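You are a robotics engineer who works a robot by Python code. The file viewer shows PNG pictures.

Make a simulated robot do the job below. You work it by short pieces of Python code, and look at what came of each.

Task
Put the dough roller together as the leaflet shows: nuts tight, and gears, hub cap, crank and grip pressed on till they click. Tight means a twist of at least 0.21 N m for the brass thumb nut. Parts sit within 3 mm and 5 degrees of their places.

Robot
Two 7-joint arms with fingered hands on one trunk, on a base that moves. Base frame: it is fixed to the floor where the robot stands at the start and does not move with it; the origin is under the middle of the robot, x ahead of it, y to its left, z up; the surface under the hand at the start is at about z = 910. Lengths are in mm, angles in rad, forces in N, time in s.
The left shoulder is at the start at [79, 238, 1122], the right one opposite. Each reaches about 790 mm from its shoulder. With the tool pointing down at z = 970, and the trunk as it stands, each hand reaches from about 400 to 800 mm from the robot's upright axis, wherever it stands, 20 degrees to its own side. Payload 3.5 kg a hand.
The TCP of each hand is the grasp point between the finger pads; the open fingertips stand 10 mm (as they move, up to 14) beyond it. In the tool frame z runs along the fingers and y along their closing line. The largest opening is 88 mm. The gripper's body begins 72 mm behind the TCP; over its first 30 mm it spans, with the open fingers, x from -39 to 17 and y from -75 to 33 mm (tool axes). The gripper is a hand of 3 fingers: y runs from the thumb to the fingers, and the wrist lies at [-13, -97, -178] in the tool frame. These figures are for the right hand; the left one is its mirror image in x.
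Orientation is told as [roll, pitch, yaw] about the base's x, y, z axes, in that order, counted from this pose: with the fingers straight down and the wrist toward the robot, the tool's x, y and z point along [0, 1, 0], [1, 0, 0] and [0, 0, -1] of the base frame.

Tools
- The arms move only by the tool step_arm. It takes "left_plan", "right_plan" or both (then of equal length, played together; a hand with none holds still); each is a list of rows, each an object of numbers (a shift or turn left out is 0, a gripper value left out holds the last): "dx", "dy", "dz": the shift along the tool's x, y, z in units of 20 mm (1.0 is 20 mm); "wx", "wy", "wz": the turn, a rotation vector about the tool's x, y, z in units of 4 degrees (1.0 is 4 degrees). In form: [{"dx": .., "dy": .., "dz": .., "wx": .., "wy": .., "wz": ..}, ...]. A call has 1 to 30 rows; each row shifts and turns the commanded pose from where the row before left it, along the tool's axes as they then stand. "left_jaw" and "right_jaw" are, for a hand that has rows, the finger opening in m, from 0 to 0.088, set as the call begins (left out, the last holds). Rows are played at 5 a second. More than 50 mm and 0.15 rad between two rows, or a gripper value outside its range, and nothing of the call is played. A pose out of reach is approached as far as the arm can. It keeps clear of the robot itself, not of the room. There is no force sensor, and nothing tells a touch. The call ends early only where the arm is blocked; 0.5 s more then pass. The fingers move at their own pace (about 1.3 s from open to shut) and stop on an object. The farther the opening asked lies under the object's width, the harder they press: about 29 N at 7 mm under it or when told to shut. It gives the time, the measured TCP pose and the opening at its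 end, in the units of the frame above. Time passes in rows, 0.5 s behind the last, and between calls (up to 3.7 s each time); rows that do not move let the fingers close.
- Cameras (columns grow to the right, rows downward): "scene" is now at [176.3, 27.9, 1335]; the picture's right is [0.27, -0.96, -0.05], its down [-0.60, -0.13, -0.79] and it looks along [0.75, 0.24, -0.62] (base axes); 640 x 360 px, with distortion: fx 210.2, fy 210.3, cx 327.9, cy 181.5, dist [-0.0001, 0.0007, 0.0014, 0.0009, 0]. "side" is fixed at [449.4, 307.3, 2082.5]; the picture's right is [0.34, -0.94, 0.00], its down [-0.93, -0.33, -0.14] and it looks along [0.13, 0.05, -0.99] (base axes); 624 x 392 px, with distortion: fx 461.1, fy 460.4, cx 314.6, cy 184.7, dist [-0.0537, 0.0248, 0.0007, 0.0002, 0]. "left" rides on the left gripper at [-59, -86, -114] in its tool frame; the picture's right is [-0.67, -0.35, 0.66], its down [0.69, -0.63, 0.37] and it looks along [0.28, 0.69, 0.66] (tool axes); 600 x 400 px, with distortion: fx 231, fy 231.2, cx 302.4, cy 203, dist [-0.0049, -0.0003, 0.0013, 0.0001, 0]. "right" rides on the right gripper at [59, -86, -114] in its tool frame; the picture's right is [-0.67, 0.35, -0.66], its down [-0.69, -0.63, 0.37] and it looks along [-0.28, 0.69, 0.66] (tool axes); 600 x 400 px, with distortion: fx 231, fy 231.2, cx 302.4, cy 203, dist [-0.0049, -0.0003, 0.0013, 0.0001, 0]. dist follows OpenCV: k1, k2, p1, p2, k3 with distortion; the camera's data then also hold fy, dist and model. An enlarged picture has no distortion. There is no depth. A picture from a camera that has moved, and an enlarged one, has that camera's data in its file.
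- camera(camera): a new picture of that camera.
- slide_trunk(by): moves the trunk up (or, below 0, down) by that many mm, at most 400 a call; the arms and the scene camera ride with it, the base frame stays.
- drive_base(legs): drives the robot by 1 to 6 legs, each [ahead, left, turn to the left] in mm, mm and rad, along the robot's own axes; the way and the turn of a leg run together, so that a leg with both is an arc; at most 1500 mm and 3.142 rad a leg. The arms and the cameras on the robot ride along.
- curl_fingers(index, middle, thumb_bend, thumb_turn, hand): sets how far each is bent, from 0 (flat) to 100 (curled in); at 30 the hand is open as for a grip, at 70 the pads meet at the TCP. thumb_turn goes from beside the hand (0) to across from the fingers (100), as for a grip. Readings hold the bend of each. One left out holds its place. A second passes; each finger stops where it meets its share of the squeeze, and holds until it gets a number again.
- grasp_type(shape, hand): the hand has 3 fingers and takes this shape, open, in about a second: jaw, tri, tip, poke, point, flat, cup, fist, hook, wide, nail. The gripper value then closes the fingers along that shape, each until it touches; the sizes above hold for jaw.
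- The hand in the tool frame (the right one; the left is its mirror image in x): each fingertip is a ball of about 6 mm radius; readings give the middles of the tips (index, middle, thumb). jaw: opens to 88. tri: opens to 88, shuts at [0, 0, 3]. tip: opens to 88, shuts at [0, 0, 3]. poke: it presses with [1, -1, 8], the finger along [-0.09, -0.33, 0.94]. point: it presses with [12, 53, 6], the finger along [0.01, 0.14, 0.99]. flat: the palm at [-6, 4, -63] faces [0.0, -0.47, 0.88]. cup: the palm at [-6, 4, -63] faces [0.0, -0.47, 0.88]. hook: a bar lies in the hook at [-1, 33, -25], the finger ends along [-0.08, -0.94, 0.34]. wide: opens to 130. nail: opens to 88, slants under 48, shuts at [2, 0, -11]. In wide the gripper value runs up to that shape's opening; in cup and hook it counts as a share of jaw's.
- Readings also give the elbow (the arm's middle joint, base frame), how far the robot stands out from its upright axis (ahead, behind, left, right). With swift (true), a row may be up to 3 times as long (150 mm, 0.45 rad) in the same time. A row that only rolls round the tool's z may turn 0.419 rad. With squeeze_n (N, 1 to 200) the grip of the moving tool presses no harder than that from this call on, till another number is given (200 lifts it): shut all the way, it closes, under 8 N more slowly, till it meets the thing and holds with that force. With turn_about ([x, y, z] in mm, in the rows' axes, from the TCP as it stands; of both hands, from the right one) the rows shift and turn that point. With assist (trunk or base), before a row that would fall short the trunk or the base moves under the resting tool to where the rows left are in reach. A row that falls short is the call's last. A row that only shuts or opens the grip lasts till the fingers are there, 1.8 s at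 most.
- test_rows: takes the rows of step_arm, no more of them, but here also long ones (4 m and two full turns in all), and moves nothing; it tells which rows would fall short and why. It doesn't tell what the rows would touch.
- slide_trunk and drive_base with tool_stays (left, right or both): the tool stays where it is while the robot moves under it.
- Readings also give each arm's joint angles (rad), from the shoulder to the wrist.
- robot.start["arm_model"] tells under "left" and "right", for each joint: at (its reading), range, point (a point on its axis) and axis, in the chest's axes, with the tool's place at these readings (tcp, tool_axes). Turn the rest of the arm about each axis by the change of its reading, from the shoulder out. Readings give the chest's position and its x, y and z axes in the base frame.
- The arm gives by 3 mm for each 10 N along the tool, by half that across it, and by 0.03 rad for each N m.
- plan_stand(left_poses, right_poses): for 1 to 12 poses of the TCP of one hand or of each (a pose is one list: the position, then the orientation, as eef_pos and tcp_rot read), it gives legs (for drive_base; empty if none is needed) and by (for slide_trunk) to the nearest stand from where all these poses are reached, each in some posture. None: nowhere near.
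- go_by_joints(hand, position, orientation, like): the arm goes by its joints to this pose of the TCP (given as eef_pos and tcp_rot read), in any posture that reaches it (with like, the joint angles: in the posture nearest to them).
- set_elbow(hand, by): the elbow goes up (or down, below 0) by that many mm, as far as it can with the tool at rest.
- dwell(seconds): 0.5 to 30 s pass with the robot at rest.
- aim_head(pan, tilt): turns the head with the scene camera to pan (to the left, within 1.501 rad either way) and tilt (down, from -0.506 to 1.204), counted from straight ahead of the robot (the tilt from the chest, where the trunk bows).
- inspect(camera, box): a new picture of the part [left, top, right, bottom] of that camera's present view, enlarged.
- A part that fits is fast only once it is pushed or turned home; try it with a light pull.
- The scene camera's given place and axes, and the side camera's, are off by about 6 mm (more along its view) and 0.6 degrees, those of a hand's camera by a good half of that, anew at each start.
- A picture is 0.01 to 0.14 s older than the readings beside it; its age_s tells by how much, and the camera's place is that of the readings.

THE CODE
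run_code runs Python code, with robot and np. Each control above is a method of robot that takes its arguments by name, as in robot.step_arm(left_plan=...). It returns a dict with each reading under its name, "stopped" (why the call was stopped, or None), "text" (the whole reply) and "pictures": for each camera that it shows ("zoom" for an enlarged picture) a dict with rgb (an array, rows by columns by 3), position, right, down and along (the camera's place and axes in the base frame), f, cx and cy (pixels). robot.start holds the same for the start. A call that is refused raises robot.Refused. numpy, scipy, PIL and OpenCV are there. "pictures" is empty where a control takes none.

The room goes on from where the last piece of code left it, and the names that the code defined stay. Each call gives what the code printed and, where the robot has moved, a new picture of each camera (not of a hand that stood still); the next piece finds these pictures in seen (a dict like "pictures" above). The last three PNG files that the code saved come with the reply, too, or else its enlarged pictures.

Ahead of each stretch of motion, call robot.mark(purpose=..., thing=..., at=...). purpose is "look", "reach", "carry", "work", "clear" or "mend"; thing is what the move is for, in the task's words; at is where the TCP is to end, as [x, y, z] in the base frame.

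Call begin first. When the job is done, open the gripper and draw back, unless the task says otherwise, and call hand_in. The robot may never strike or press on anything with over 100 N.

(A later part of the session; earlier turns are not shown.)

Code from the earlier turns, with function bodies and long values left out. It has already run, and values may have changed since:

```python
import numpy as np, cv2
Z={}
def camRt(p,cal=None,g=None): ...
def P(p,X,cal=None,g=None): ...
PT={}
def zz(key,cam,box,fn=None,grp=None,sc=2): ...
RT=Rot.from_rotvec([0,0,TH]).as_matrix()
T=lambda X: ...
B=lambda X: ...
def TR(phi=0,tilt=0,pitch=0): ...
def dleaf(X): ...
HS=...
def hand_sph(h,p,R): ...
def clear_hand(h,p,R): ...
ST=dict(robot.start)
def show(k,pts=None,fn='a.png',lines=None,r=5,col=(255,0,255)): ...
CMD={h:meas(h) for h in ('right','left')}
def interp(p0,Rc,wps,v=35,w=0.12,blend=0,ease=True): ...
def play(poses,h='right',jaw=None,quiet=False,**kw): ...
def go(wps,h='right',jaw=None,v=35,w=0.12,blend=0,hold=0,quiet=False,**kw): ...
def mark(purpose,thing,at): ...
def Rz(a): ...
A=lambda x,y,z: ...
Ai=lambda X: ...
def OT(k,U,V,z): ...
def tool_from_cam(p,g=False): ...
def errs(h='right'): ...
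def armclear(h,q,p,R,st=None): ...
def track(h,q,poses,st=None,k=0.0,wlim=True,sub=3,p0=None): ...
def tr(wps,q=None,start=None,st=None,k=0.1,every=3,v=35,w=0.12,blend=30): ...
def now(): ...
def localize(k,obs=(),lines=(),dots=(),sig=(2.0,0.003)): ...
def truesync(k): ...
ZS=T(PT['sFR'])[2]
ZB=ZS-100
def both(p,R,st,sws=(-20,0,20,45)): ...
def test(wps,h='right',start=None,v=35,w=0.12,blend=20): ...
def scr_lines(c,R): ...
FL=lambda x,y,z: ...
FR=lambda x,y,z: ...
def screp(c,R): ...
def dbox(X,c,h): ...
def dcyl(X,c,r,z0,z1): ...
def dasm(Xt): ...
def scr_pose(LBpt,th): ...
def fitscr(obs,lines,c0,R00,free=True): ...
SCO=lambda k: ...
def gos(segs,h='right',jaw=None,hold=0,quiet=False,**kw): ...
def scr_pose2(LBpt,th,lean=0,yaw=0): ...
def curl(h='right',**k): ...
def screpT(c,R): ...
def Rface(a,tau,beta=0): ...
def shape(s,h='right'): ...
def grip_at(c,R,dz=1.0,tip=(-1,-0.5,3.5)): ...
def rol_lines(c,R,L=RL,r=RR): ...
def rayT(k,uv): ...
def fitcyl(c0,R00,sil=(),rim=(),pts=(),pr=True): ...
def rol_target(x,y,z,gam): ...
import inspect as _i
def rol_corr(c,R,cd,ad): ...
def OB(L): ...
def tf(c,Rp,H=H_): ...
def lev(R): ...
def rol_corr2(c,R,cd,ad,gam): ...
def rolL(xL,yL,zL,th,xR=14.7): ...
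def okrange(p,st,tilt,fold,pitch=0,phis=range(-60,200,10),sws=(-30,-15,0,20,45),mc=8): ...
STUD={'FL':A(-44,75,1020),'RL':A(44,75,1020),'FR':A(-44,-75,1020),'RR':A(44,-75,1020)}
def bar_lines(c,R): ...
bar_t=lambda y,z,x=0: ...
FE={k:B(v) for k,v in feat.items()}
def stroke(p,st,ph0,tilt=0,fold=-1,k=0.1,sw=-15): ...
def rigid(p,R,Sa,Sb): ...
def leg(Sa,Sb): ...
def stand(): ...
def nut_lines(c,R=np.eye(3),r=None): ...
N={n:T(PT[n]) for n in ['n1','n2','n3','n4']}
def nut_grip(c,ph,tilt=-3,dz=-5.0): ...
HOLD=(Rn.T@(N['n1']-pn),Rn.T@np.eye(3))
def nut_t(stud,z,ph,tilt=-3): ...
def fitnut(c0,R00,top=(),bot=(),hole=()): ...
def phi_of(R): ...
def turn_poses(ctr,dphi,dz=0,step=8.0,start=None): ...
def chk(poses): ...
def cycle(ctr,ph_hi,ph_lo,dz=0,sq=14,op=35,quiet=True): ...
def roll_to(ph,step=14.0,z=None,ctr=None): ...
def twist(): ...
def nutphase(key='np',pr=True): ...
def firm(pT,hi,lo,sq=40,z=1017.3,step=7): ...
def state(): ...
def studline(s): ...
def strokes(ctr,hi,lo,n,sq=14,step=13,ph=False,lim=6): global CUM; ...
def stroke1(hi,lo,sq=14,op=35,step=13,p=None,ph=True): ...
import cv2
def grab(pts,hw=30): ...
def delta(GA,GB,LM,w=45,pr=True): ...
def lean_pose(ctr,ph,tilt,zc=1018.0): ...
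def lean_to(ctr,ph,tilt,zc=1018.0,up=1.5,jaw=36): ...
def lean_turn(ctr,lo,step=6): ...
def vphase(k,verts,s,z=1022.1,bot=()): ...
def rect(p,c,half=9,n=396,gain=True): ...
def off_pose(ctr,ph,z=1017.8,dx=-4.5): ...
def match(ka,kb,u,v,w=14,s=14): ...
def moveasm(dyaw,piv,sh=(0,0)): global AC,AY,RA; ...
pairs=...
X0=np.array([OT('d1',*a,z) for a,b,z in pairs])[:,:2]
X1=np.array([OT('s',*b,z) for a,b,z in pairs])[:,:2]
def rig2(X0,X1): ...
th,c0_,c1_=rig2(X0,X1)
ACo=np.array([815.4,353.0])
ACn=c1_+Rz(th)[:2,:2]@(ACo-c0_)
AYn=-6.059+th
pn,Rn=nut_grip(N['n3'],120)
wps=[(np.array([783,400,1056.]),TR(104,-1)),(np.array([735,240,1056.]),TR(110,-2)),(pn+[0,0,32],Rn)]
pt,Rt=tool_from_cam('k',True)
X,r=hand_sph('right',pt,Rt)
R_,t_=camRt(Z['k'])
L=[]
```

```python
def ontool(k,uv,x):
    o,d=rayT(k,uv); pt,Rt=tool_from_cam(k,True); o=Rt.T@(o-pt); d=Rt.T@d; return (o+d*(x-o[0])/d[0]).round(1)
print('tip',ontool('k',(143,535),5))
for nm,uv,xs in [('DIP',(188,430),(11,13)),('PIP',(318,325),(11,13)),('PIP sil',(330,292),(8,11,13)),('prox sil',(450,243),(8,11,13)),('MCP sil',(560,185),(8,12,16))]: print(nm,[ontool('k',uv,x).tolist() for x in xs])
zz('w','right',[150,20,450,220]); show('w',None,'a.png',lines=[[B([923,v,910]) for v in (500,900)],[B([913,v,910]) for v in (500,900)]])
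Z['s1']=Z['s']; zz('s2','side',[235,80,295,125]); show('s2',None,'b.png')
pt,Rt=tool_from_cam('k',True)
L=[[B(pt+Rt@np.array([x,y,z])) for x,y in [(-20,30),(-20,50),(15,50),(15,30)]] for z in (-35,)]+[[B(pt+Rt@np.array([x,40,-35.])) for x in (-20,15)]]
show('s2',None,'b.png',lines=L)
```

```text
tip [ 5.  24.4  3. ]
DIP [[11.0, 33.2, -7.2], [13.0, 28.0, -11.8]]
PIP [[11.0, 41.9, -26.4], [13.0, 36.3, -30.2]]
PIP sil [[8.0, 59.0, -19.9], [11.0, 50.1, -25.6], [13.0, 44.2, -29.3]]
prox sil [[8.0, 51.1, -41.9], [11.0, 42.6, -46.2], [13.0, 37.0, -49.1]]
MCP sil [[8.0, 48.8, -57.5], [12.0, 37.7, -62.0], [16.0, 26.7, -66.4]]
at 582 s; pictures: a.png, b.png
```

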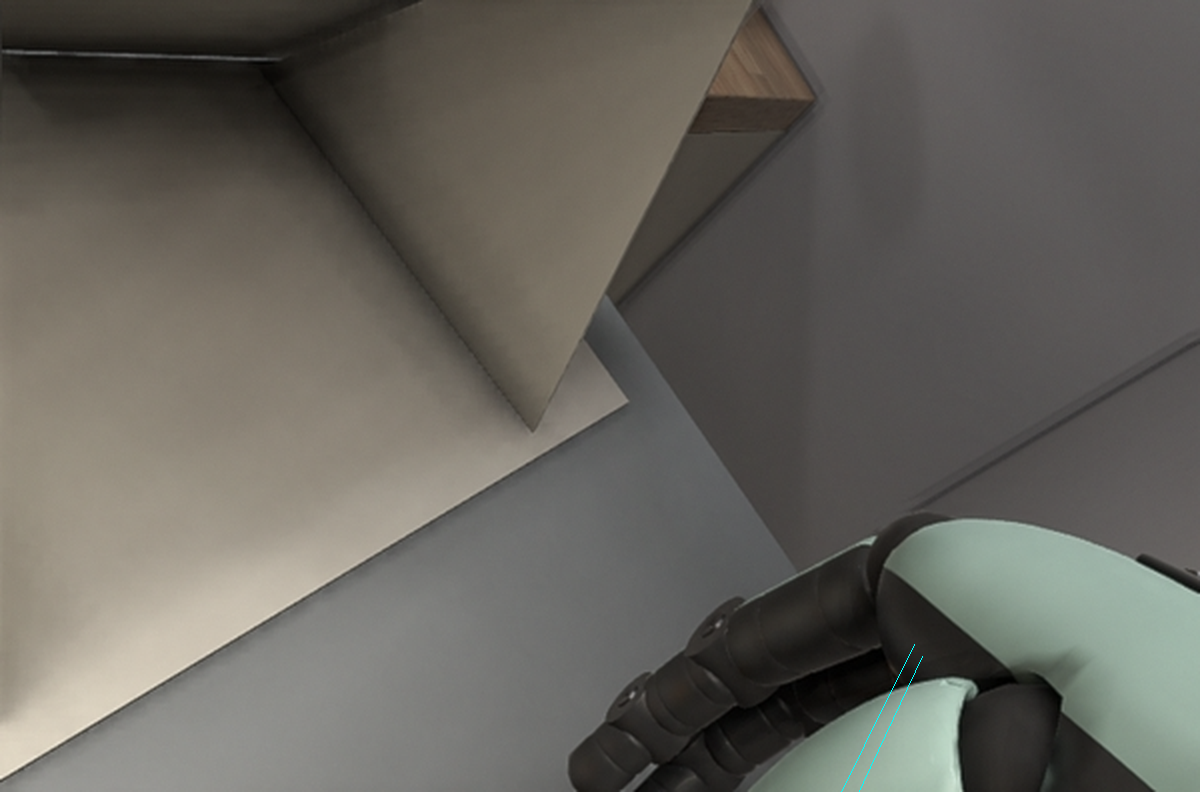

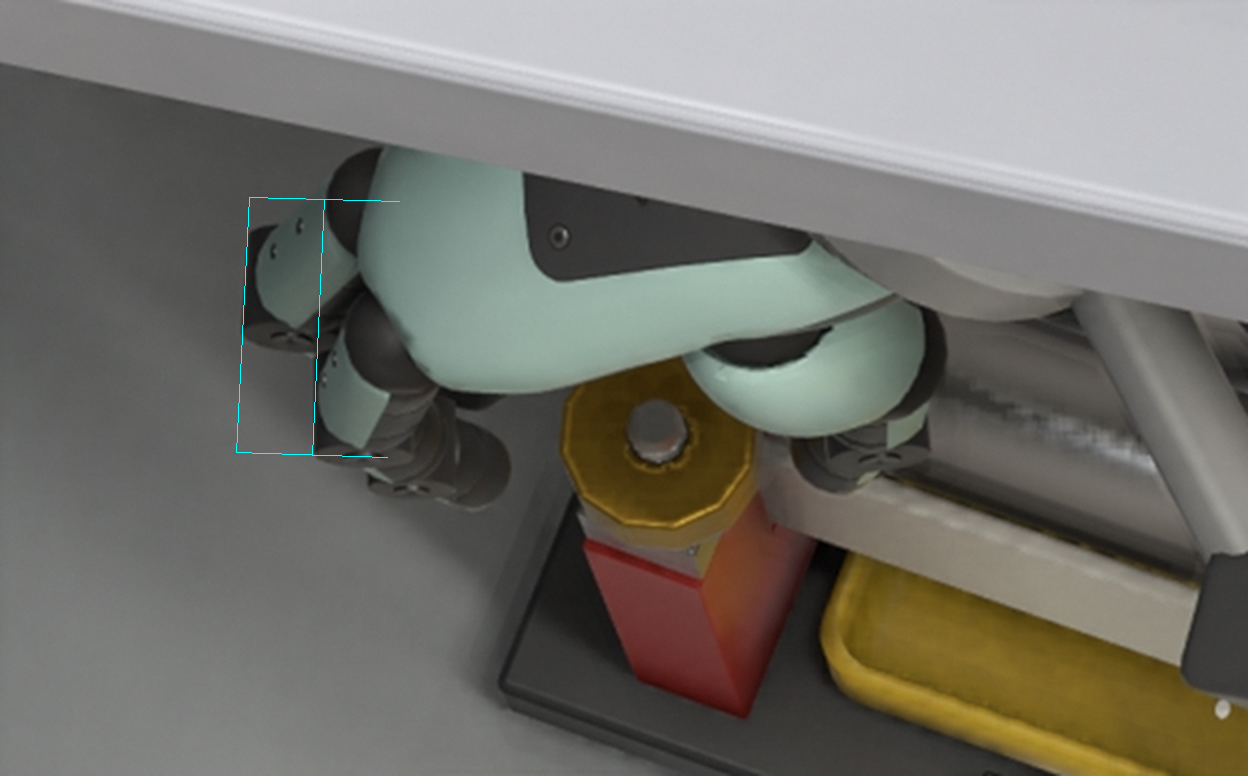

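```python
HS=np.r_[HS,[[-8,40,-28,11],[5,32,-26,10]]]
piv=STUD['RR'].copy()
for dl in (3,4.5,5.5,7):
    D=Rz(dl); rl=piv+D@(STUD['RL']-piv); fl=piv+D@(STUD['FL']-piv); p_=np.r_[rl[:2],1019]
    out=[]; q=np.array(ST['right_joint angles']); Q,E=track('right',q,interp(*CMD['right'],[(p_+[0,0,20],TR(80,0)),(p_,TR(80,0))],v=20),k=0.1); q=Q[-1]
    for ph in range(85,-31,-5):
        Q,E=track('right',q,[(p_,TR(ph,0))],k=0.1); q=Q[-1]; out.append(f"{ph}:{round(armclear('right',q,p_,TR(ph,0)))}"+('!' if E[0]>0.01 else ''))
    print(dl,rl[:2],fl[:2],'FL clr@72',round(clear_hand('right',np.r_[fl[:2],1018],TR(72,0))),' '.join(out))
    print('   base edge',[ (piv+D@(A(x,-105,0)-piv))[:2].round(0).tolist() for x in (-61,15,61)])
```

```text
3 [865.5 422.8] [777.8 430.8] FL clr@72 22 85:3 80:12 75:18 70:17 65:16 60:15 55:15 50:14 45:13 40:11 35:9 30:8 25:7 20:6 15:6 10:6 5:6 0:7 -5:7 -10:8 -15:4 -20:1 -25:-5 -30:-9
   base edge [[745.0, 253.0], [820.0, 246.0], [866.0, 242.0]]
4.5 [861.6 423.1] [773.7 428.8] FL clr@72 18 85:7 80:15 75:21 70:21 65:20 60:19 55:19 50:18 45:16 40:15 35:13 30:12 25:11 20:10 15:10 10:10 5:10 0:10 -5:11 -10:7 -15:3 -20:0 -25:-6 -30:-10
   base edge [[745.0, 250.0], [821.0, 245.0], [867.0, 242.0]]
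5.5 [858.9 423.3] [771.  427.4] FL clr@72 16 85:10 80:18 75:24 70:24 65:23 60:22 55:21 50:21 45:19 40:17 35:16 30:14 25:13 20:13 15:12 10:12 5:13 0:13 -5:11 -10:6 -15:2 -20:-1 -25:-6 -30:-11
   base edge [[746.0, 248.0], [821.0, 245.0], [867.0, 243.0]]
7 [855.  423.4] [767.  425.3] FL clr@72 12 85:13 80:22 75:28 70:28 65:27 60:26 55:25 50:25 45:23 40:21 35:20 30:18 25:17 20:17 15:16 10:16 5:16 0:13 -5:10 -10:5 -15:0 -20:-3 -25:-6 -30:-12
   base edge [[746.0, 246.0], [822.0, 244.0], [868.0, 243.0]]
at 582 s; pictures: none, as the robot has not moved
```

```python
ctr=STUD['FL'][:2]-np.array([1.0,-1.0])
pw=np.r_[ctr,1018.5]; Rw=TR(72,0)
pe=piv+Rz(5.5)@(np.r_[ctr,1020]-piv); pe[2]=1018.5; dirn=(pe-pw)/np.linalg.norm(pe-pw)
mark('mend','base (pushed toward the wall)',pe)
go([(pw+[0,0,12],Rw),(pw,Rw)],v=10,w=0.13,blend=3,quiet=True)
play([CMD['right']]*3,jaw=10,squeeze_n=22,quiet=True); state()
go([(pe+dirn*2,TR(77.5,0))],v=4,quiet=True); state()
zz('s','side',[250,80,360,150]); show('s',FE,'c.png')
```

```text
19.9 [[7.4, 16.1, 4.0], [-9.2, 15.5, 2.3], [0.2, -16.2, 2.0]] tw 1.6 err tool [-2.1 -0.3  0.8] [ 0.1 -0.4 -0.6] -0.58
   nut: world phase 22.2 tool phase 10.7 in tool [-0.1  2.6 -2.7] med res 1.4
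14.6 [[7.2, 5.4, 0.7], [-9.5, 22.7, 5.3], [1.3, 2.1, -3.0]] tw -2.2 err tool [ 0.5  3.6 -2.8] [ 0.1 -0.1 -0.4] -0.29
   nut: world phase 29.8 tool phase 12.7 in tool [  8.9 -35.  -45.1] med res 34.7
at 588 s; pictures: scene, right, side, c.png
```

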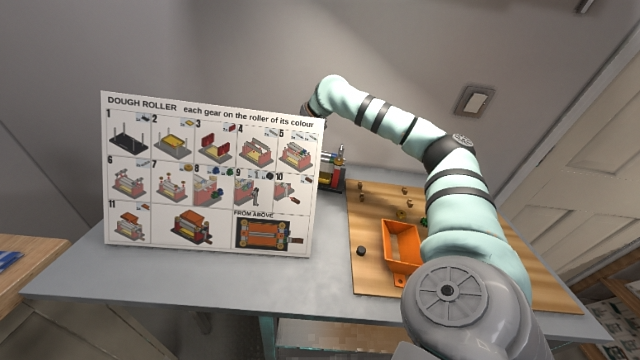

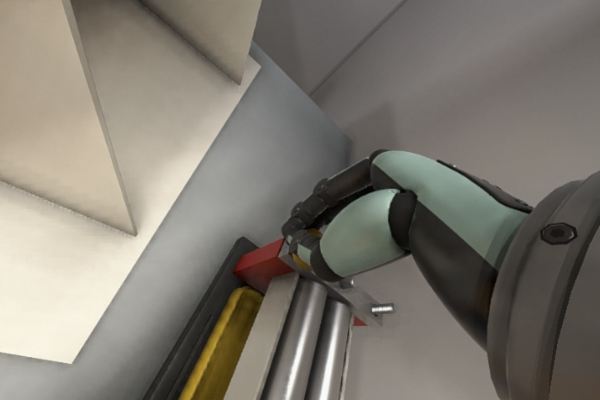

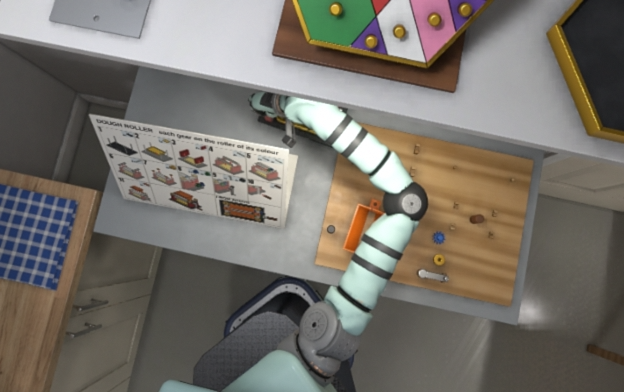

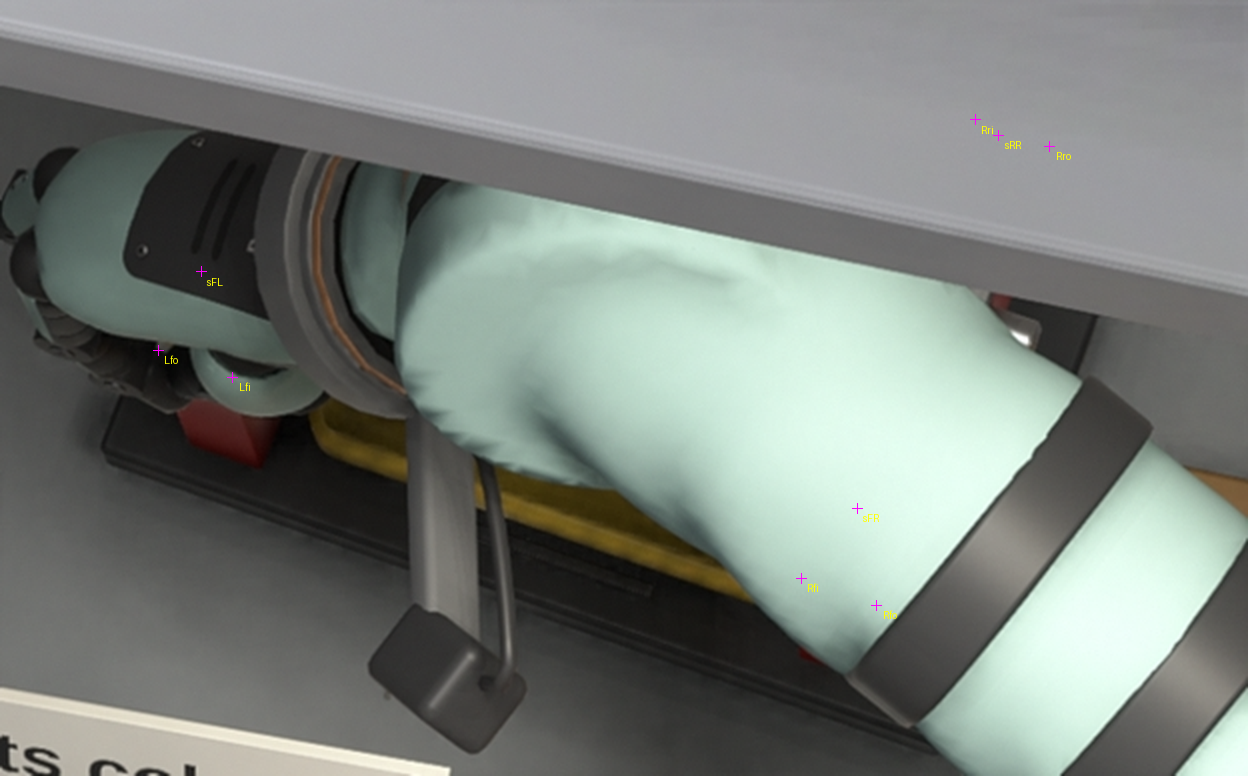

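```python
p,R=CMD['right']; p2=p+np.array([6,5,22.])
mark('clear','brass nut (front left)',p2)
play([(p+np.array([4,5,4.]),R),(p+np.array([5,6,13.]),R),(p2,R)],squeeze_n=5,quiet=True)
pn,Rn=nut_grip(N['n3'],120)
zz('g2','right',[235,205,340,275]); show('g2',FE,'b.png')
zz('h','right',[170,190,420,400]); show('h',FE,'a.png'); print(ST['right_fingertips'])
```

```text
[[5.3, 11.3, 3.2], [-8.7, 10.3, 3.4], [-0.6, -10.3, 1.8]]
at 589 s; pictures: scene, right, side, b.png, a.png
```

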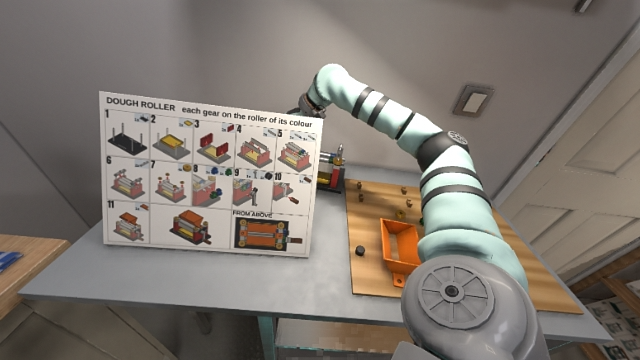

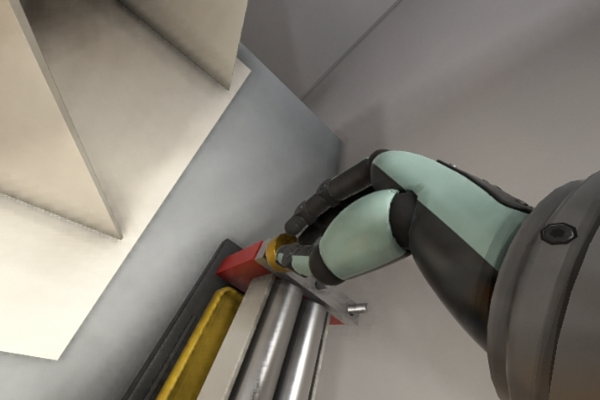

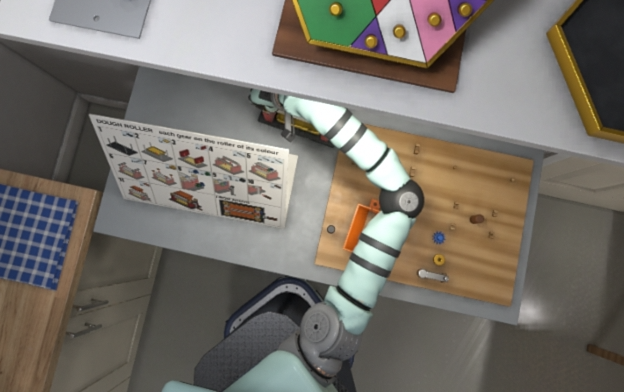

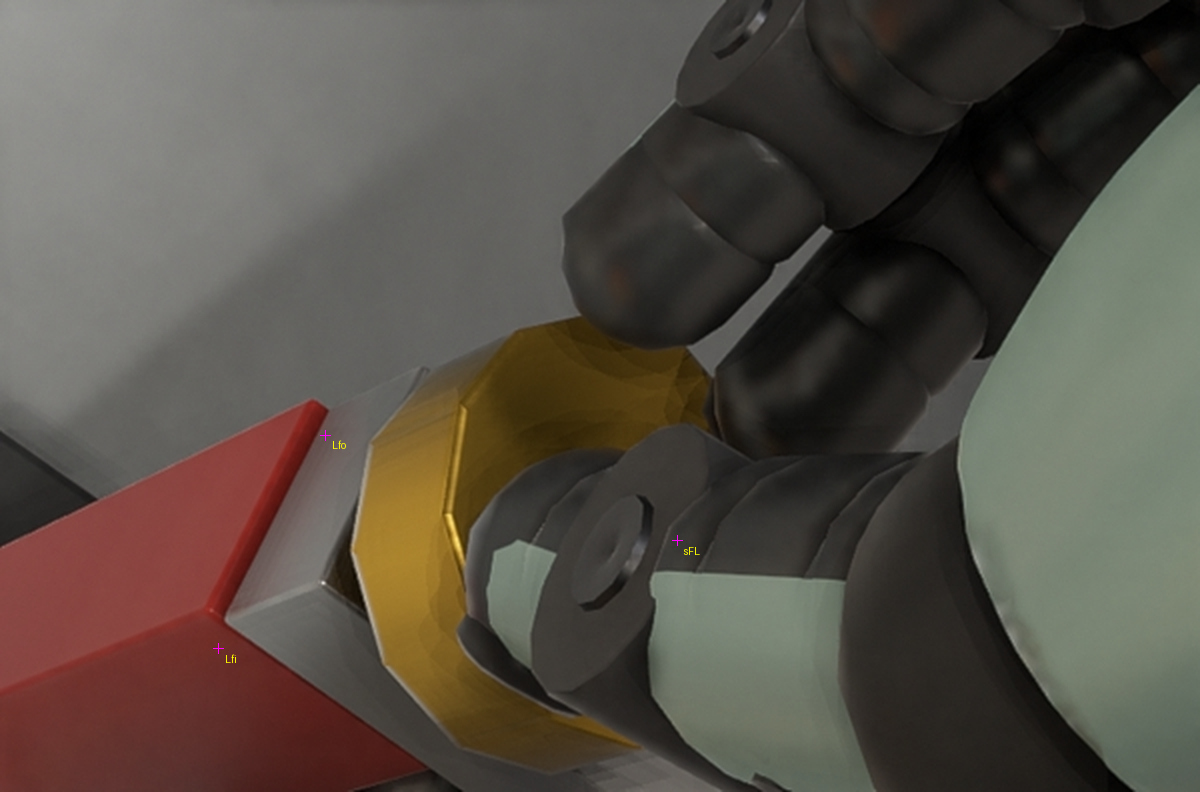

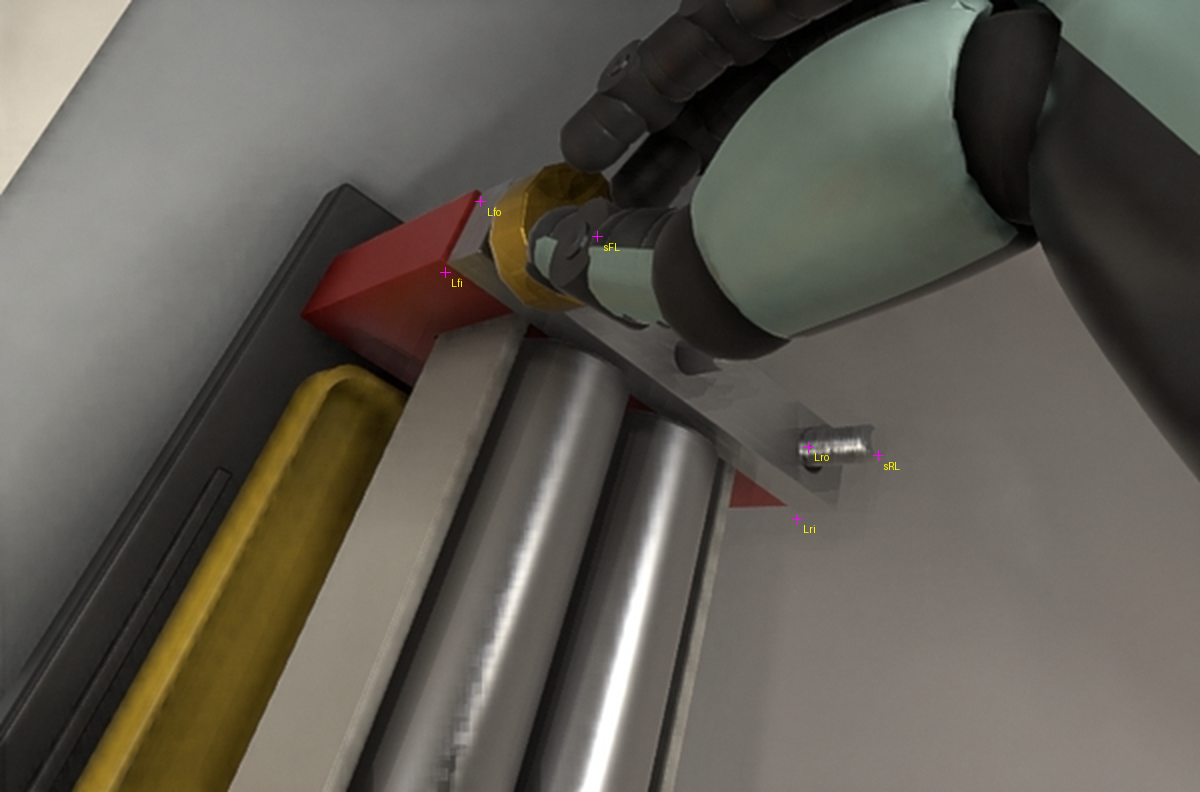

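```python
vphase('g2',[(517,331),(461,405),(449,515),(683,346)],'FL',bot=[(372,441),(354,551),(386,665),(461,748),(548,773)])
wps=[(np.array([778,400,1056.]),TR(86,-1)),(np.array([735,240,1056.]),TR(106,-2)),(pn+[0,0,32],Rn)]
test(wps)
mark('reach','third brass nut',pn)
go(wps,v=28,w=0.12,blend=22,jaw=38)
zz('h','right',[100,100,450,400]); show('h',[B(N['n3']),PT['gg'],PT['hf'],PT['gb']],'a.png')
zz('s','side',[250,80,360,150]); show('s',FE,'c.png')
```

```text
g2 phase 24.4 c [-1.7  1.5  1.8] rms 2.1
13 rows: every row is in reach | hand clr 18
    k 0.0 e0.01 st0.70 c18 [-0.6, 1.2, 1.0, 1.7, 2.8, -2.2, -0.6]
    k 0.1 e0.01 st0.93 c18 [2.0, 2.5, -2.1, 1.7, 2.9, -1.8, -1.1]
    k 0.3 e0.00 st0.57 c18 [-0.6, 1.2, 1.0, 1.7, 2.8, -2.2, -0.7]
t=593.3 right cmd [665.6  91.8 963.4] err [-3.8 -1.6  0.9] [-0.08, 0.14, -0.54] eeferr [-4.5 -1.9  0.8] w 38.2 elb [ 439.  -86. 1169.] q [2.01, 2.49, -2.03, 1.7, 2.87, -1.81, -1.15]
at 593 s; pictures: scene, right, side, a.png, c.png
```

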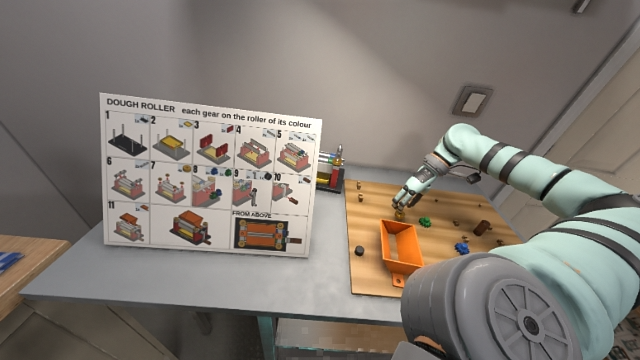

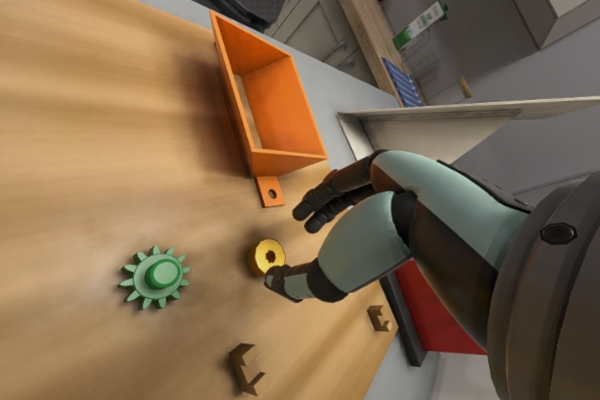

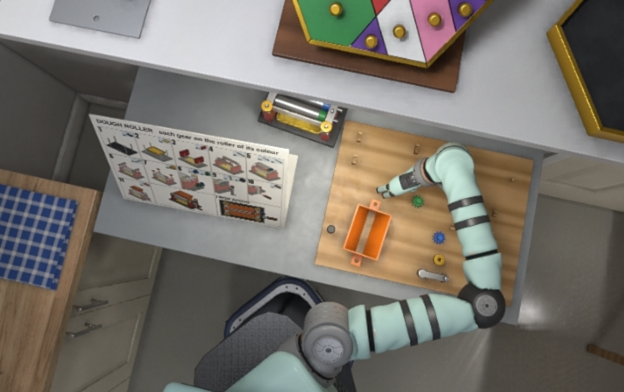

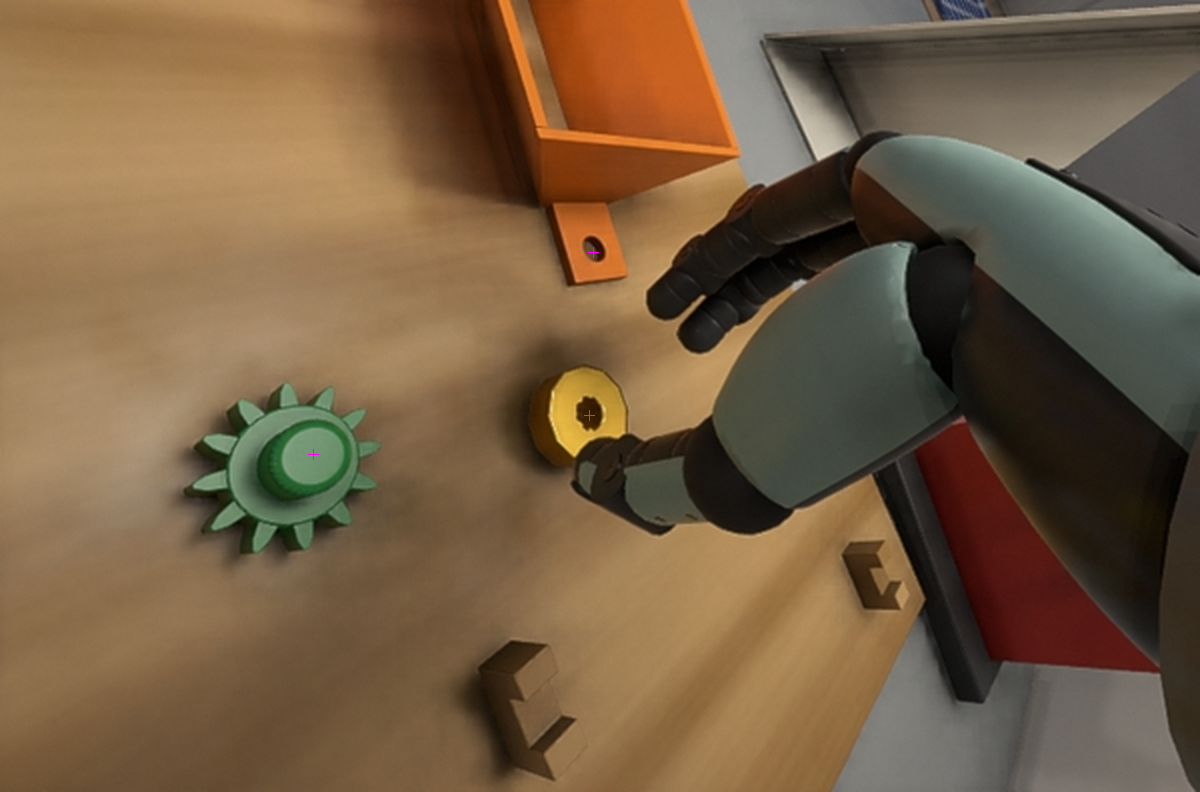

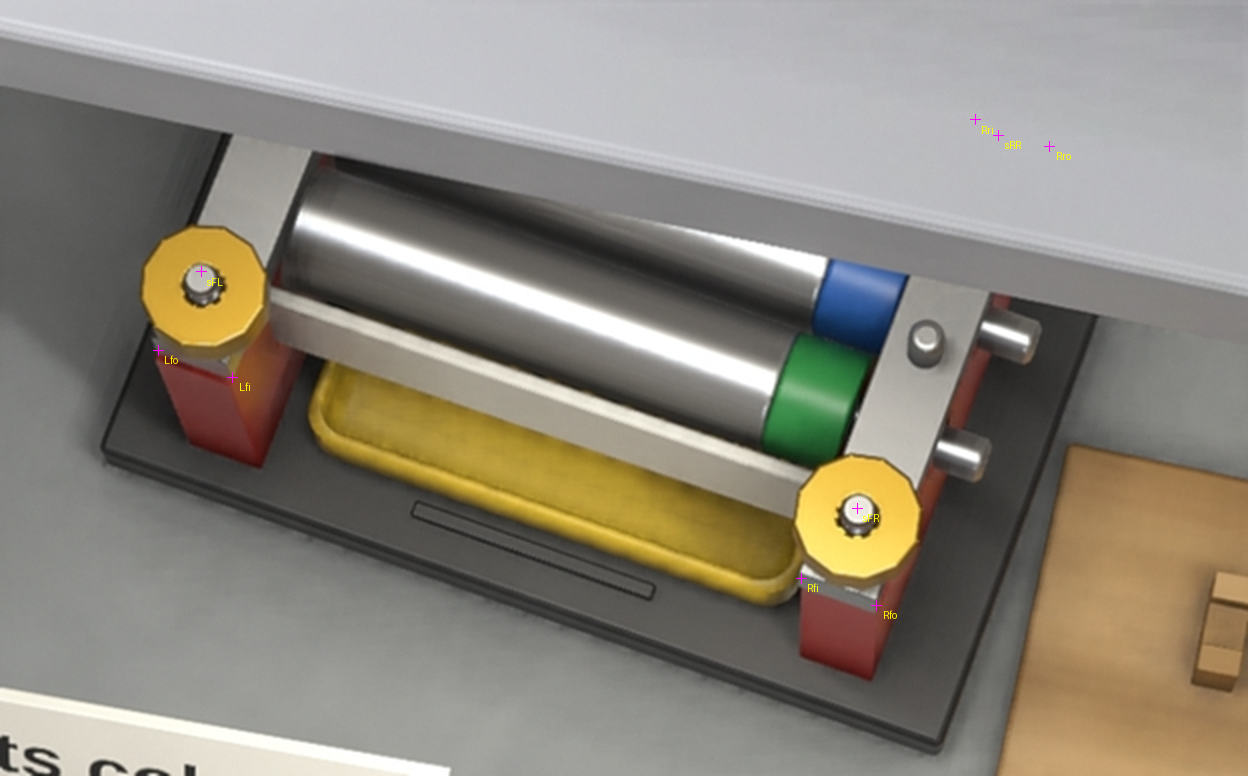

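```python
pairs=[((204,303),(200,278),ZS),((266,490),(262,466),ZB),((813,664),(801,654),ZB),((886,684),(873,679),ZB),((109,474),(103,448),ZB),((663,598),(655,585),ZB),((419,533),(412,515),ZB)]
X0=np.array([OT('d1',*a,z) for a,b,z in pairs])[:,:2]; X1=np.array([OT('s',*b,z) for a,b,z in pairs])[:,:2]
th,c0_,c1_=rig2(X0,X1); ACn=c1_+Rz(th)[:2,:2]@(ACo-c0_); AYn=-6.059+th
moveasm(AYn-AY,AC,ACn-AC[:2])
def sidephase(k,s,rows=None):
    p=Z[k]; im=p['rgb']; hsv=cv2.cvtColor(im,cv2.COLOR_RGB2HSV); c0=np.r_[STUD[s][:2],1022.1]
    th=np.radians(np.arange(0,360,1.0)); rr=np.linspace(11.5,15.5,41); best=None
    g=im[...,0].astype(np.float32)-im[...,2].astype(np.float32); g=cv2.GaussianBlur(g,(0,0),0.7)
    def sc(x):
        a=(np.degrees(th)-x[2])%30-15; r=13.6*np.cos(np.radians(15))/np.cos(np.radians(a)); v=[]
        for dr in (-0.35,0.35):
            X=np.c_[c0[0]+x[0]+(r+dr)*np.cos(th),c0[1]+x[1]+(r+dr)*np.sin(th),np.full(360,c0[2])]; uv=P(dict(p,sc=1),X@RT.T+B([0,0,0])).astype(np.float32)
            v.append(cv2.remap(g,uv[:,:1],uv[:,1:],cv2.INTER_LINEAR).ravel())
        return -(v[0]-v[1]).mean()
    from scipy.optimize import minimize
    best=min((minimize(sc,[0,0,a],method='Nelder-Mead',options=dict(initial_simplex=[[0,0,a],[1,0,a],[0,1,a],[0,0,a+5]],xatol=0.02,fatol=0.01)) for a in (0,10,20)),key=lambda s:s.fun)
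    print(k,s,'phase',round(best.x[2]%30,1),'rel',round((best.x[2]-AY)%30,1),best.x[:2].round(2).tolist(),round(best.fun,1))
for k in ('s1','s'):
    for s in ('FL','FR'): sidephase(k,s)
localize('h',[('h',(590,412),N['n3']),('h',(594,248),T(PT['hf'])),('h',(315,453),T(PT['gg']))])
pt,Rt=tool_from_cam('h',True); off=pt-CMD['right'][0]; print(off)
pg=pn-off
pf,Rf=nut_t(STUD['RL'],1047,76)
wps=[(pg,Rn),(pg+[0,0,40],Rn),(np.array([735,240,1060.]),TR(104,-3)),(np.array([845,385,1058.]),TR(80,-3)),(pf,Rf)]
test(wps); tr(wps,v=28,every=2)
```

```text
yaw -1.57 res [[0.0, 0.1], [-0.4, 0.3], [-0.3, -0.3], [0.4, -0.2], [0.3, -0.2], [-0.2, 0.2], [0.2, 0.1]]
True [818.5 354.2   0. ] -7.6315948664900235 {'FL': array([ 784.8,  434.4, 1020. ]), 'RL': array([ 872. ,  422.7, 1020. ]), 'FR': array([ 764.9,  285.7, 1020. ]), 'RR': array([ 852.1,  274. , 1020. ])}
s1 FL phase 21.4 rel 29.1 [1.12, 0.29] -12.2
s1 FR phase 17.3 rel 25.0 [-0.3, 0.57] -9.7
s FL phase 24.2 rel 1.8 [0.05, 0.12] -47.9
s FR phase 19.3 rel 26.9 [-0.3, 0.18] -44.3
loc [ 0.2 -0.2 -0.5] [-0.02, -0.04, -0.17] res [ 1.  1.  0.  2. -1. -1.]
[-3.1 -1.9  0.4]
15 rows: every row is in reach | hand clr 15
    k 0.0 e0.00 st0.19 c15 [1.9, 1.4, -2.0, 0.9, 2.8, -1.2, -0.5]
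    k 0.1 e0.00 st0.16 c15 [1.7, 1.4, -1.5, 0.9, 2.6, -1.3, -0.4]
    k 0.3 e0.01 st0.17 c15 [1.5, 1.4, -1.1, 0.9, 2.4, -1.4, -0.3]
   0 [667.  93. 950.] [2.01, 2.45, -2.09, 1.67, 2.86, -1.75, -1.22] e 0.0 sw 10 elb [ 451.  -85. 1171.] clr 142
   2 [671.  99. 963.] [2.04, 2.44, -2.07, 1.67, 2.86, -1.79, -1.16] e 0.0 sw 8 elb [ 454.  -83. 1169.] clr 150
   4 [686. 133. 995.] [2.06, 2.38, -2.0, 1.67, 2.86, -1.76, -1.0] e 0.0 sw 5 elb [ 471.  -74. 1176.] clr 141
   6 [ 706.  176. 1021.] [2.01, 2.27, -1.91, 1.66, 2.86, -1.65, -0.9] e 0.0 sw 7 elb [ 494.  -55. 1195.] clr 129
   8 [ 726.  219. 1047.] [1.94, 2.15, -1.8, 1.61, 2.85, -1.57, -0.79] e 0.0 sw 8 elb [ 517.  -32. 1211.] clr 113
   10 [ 752.  262. 1060.] [1.88, 2.02, -1.72, 1.53, 2.81, -1.47, -0.7] e 0.0 sw 10 elb [ 542.   -3. 1221.] clr 98
   12 [ 784.  305. 1059.] [1.8, 1.88, -1.66, 1.42, 2.74, -1.36, -0.61] e 0.0 sw 12 elb [ 567.   32. 1225.] clr 80
   14 [ 817.  348. 1059.] [1.73, 1.72, -1.57, 1.27, 2.66, -1.3, -0.49] e 0.0 sw 13 elb [ 589.   73. 1221.] clr 59
   16 [ 849.  391. 1054.] [1.67, 1.55, -1.48, 1.07, 2.56, -1.28, -0.38] e 0.0 sw 11 elb [ 607.  121. 1210.] clr 36
   18 [ 873.  422. 1044.] [1.61, 1.39, -1.38, 0.87, 2.49, -1.31, -0.35] e 0.0 sw 8 elb [ 618.  165. 1193.] clr 15
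   maxerr 0.005 maxstep 0.13 minclr 15
at 593 s; pictures: scene, side
```

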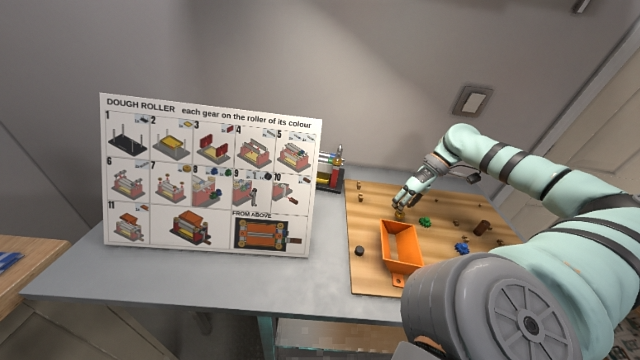

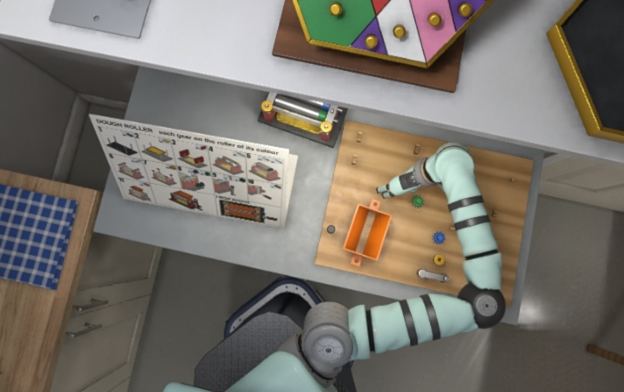

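```python
pg=pn-off*np.array([0.8,0.8,1])
go([(pg,Rn)],v=16,quiet=True)
print(errs(), now()[0]-pn)
play([CMD['right']]*3,jaw=12,squeeze_n=10)
print(ST['right_fingertips']); nutphase()
```

```text
(array([-1.6,  1. ,  0.3]), array([-0.1,  0.1, -0.6])) [ 0.9  2.5 -0.1]
t=595.9 right cmd [668.2  93.3 931. ] err [-1.5  0.9  0.6] [-0.03, 0.03, -0.59] eeferr [-3.6 -0.2  1.4] w 22.4 elb [ 448.  -87. 1155.] q [2.08, 2.48, -2.15, 1.68, 2.8, -1.74, -1.22] 
[[5.7, 17.1, 3.3], [-8.6, 16.7, 2.9], [-0.1, -17.0, 3.4]]
   nut: world phase 11.7 tool phase 12.3 in tool [-0.4  0.3 -1.2] med res 35.5
at 596 s; pictures: scene, right, side, 1211_zoom.png
```

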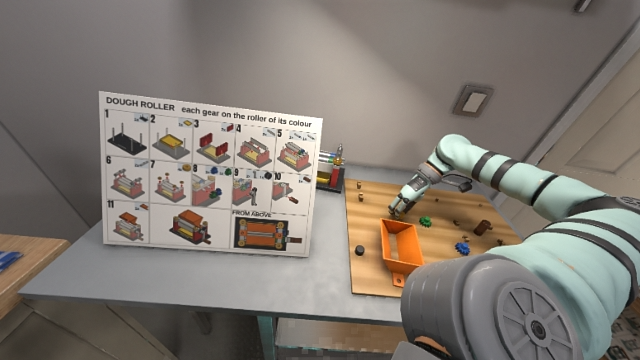

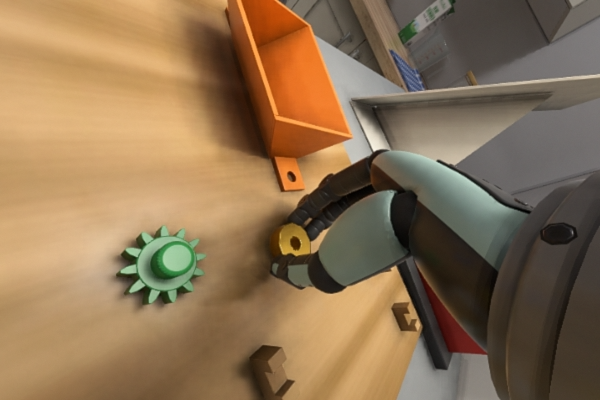

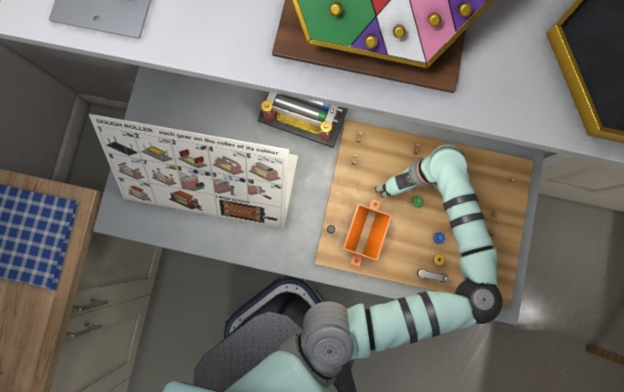

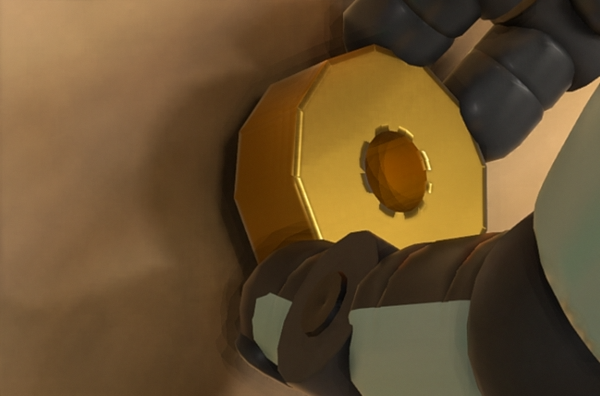

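```python
pf,Rf=nut_t(STUD['RL']-[2,0,0],1046,75)
mark('carry','third brass nut',pf-[0,0,21])
wps=[(pg+[0,0,40],Rn),(np.array([735,240,1060.]),TR(104,-3)),(np.array([842,385,1058.]),TR(79,-3)),(pf,Rf)]
test(wps)
go(wps,v=28,w=0.12,blend=18)
print(ST['right_fingertips'])
zz('g2','right',[250,215,325,270]); show('g2',FE,'a.png')
zz('h','right',[100,100,400,300]); show('h',FE,'b.png')
```

```text
14 rows: every row is in reach | hand clr 16
    k 0.0 e0.00 st0.20 c16 [1.9, 1.4, -2.0, 0.9, 2.8, -1.1, -0.5]
    k 0.1 e0.00 st0.15 c16 [1.7, 1.4, -1.6, 0.9, 2.6, -1.2, -0.4]
    k 0.3 e0.01 st0.16 c16 [1.5, 1.4, -1.1, 0.9, 2.3, -1.4, -0.3]
t=600.1 right cmd [ 870.8  422.  1043. ] err [ 4.3 -4.2  0.8] [0.12, -0.15, -0.75] eeferr [ 2.8 -4.9 -0.1] w 21.6 elb [ 611.  160. 1220.] q [1.8, 1.43, -1.73, 0.92, 2.64, -1.19, -0.41] 
[[5.5, 16.6, 2.7], [-8.6, 16.7, 2.9], [0.6, -17.4, 1.4]]
at 600 s; pictures: scene, right, side, a.png, b.png
```

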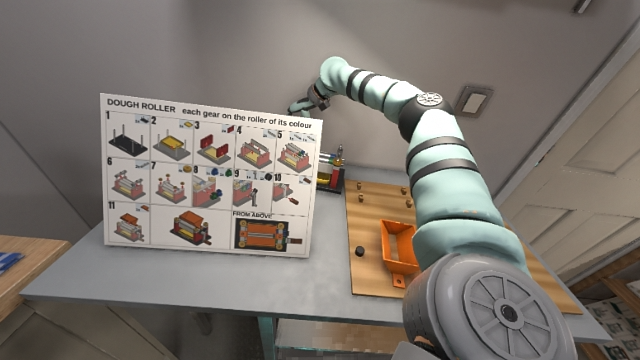

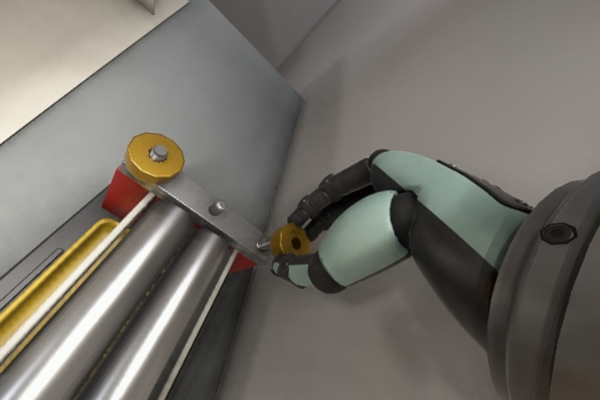

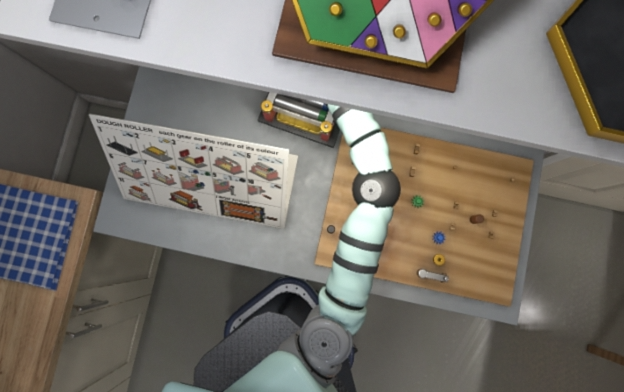

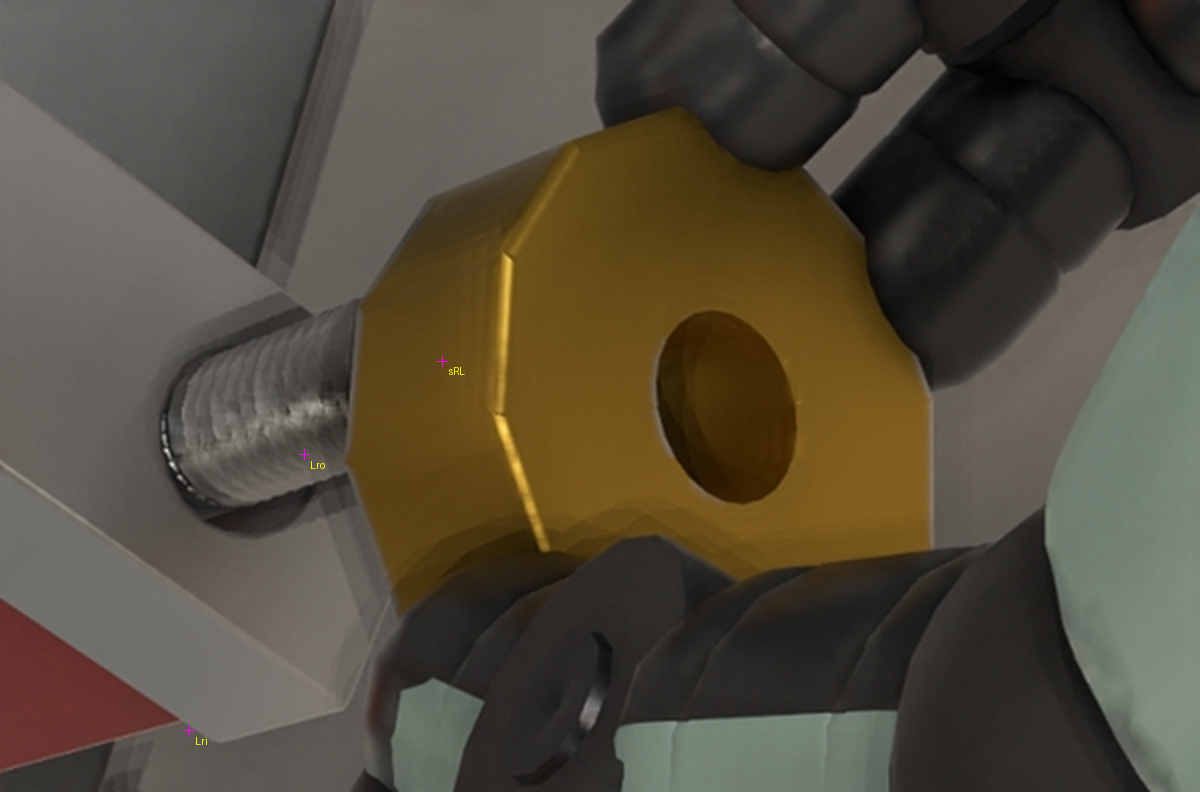

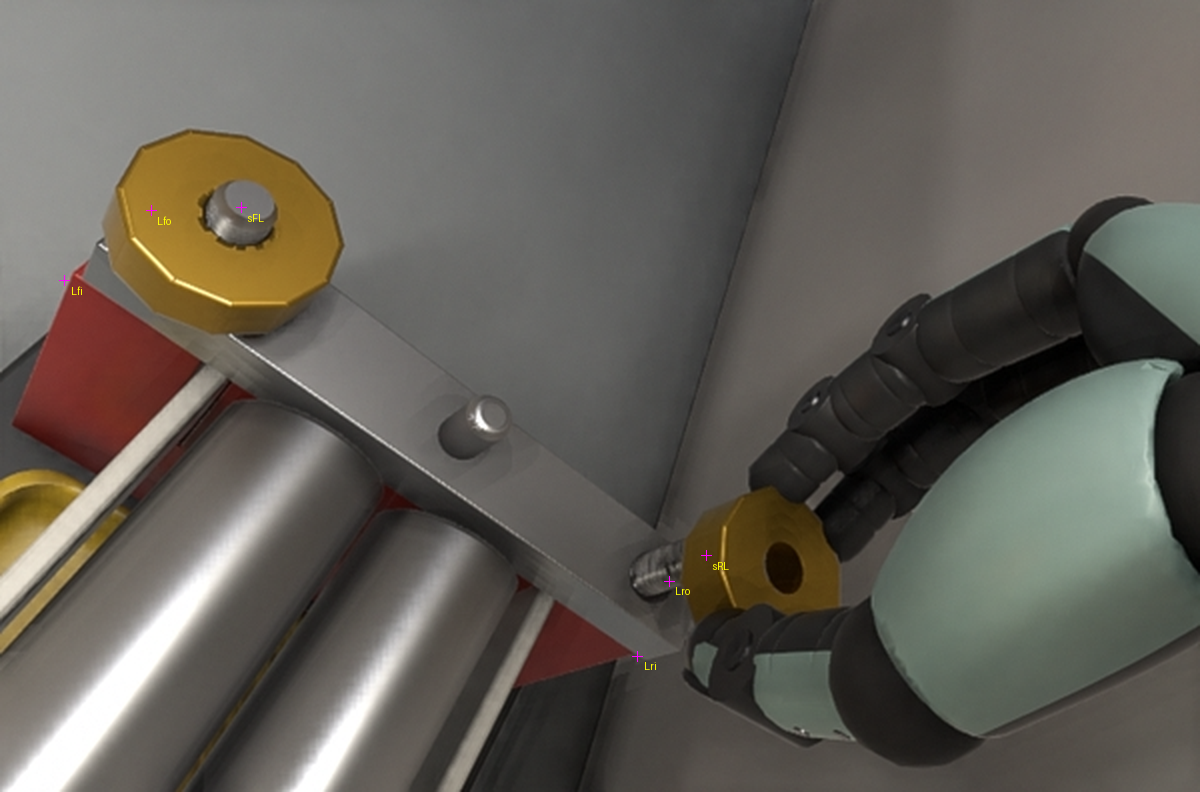

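```python
a_,b_=studline('RL')
localize('g2',[('h',(247,198),T(FE['sFL'])),('h',(73,270),T(FE['Lfi'])),('h',(14,425),T(FE['Lfi'])-[0,0,70])],lines=[('g2',(240,425),a_,b_),('g2',(348,387),a_,b_)])
pt,Rt=tool_from_cam('g2',True); print('true-cmd',pt-CMD['right'][0])
c,Rn_=fitnut(pt+Rt@HOLD[0],np.eye(3),top=[('g2',u) for u in [(678,108),(570,145),(507,255),(500,413),(932,395),(931,545),(866,240)]],bot=[('g2',u) for u in [(430,200),(360,302),(348,465),(398,610)]],hole=[('g2',(726,407))])
print('nut',c,'off',c-STUD['RL'],'axis',Rn_[:,2].round(3).tolist(),'in tool',Rt.T@(c-pt))
hold_c=Rt.T@(c-pt); hold_R=Rt.T@Rn_
print('table edge',[OT('h',u,v,910) for u,v in [(810,0),(735,260),(657,525),(610,660),(582,790)]],[OT('g2',u,v,910) for u,v in [(330,0),(257,262)]])
print('pin',Ai(OT('h',490,414,1019.6)))
show('g2',FE,'a.png',lines=nut_lines(c,Rn_)+[[B(a_),B(b_)]])
```

```text
loc [ 0.6 -0.4 -1.4] [-0.21, 0.18, 0.14] res [ 2. -0. -1.  2. -2. -0. -1.  1.]
true-cmd [ 4.3 -4.8 -1.1]
cyl [876.56, 417.89, 1042.47, -1.03, -1.15] res [ 0.1  0.1 -0.   0.   0.1  0.  -0.1  0.1 -0.  -0.1 -0.1  0.   0.2  0.1]
nut [ 876.6  417.9 1042.5] off [ 4.5 -4.8 22.5] axis [0.02, 0.018, 1.0] in tool [-1.3  1.1 -0.5]
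table edge [array([921.6, 808.4, 910. ]), array([923.6, 612.1, 910. ]), array([924.3, 488. , 910. ]), array([922.2, 440.6, 910. ]), array([925.7, 404.3, 910. ])] [array([923.8, 514.8, 910. ]), array([924.4, 486.7, 910. ])]
pin [   0.3   75.1 1019.6]
at 600 s; pictures: a.png
```

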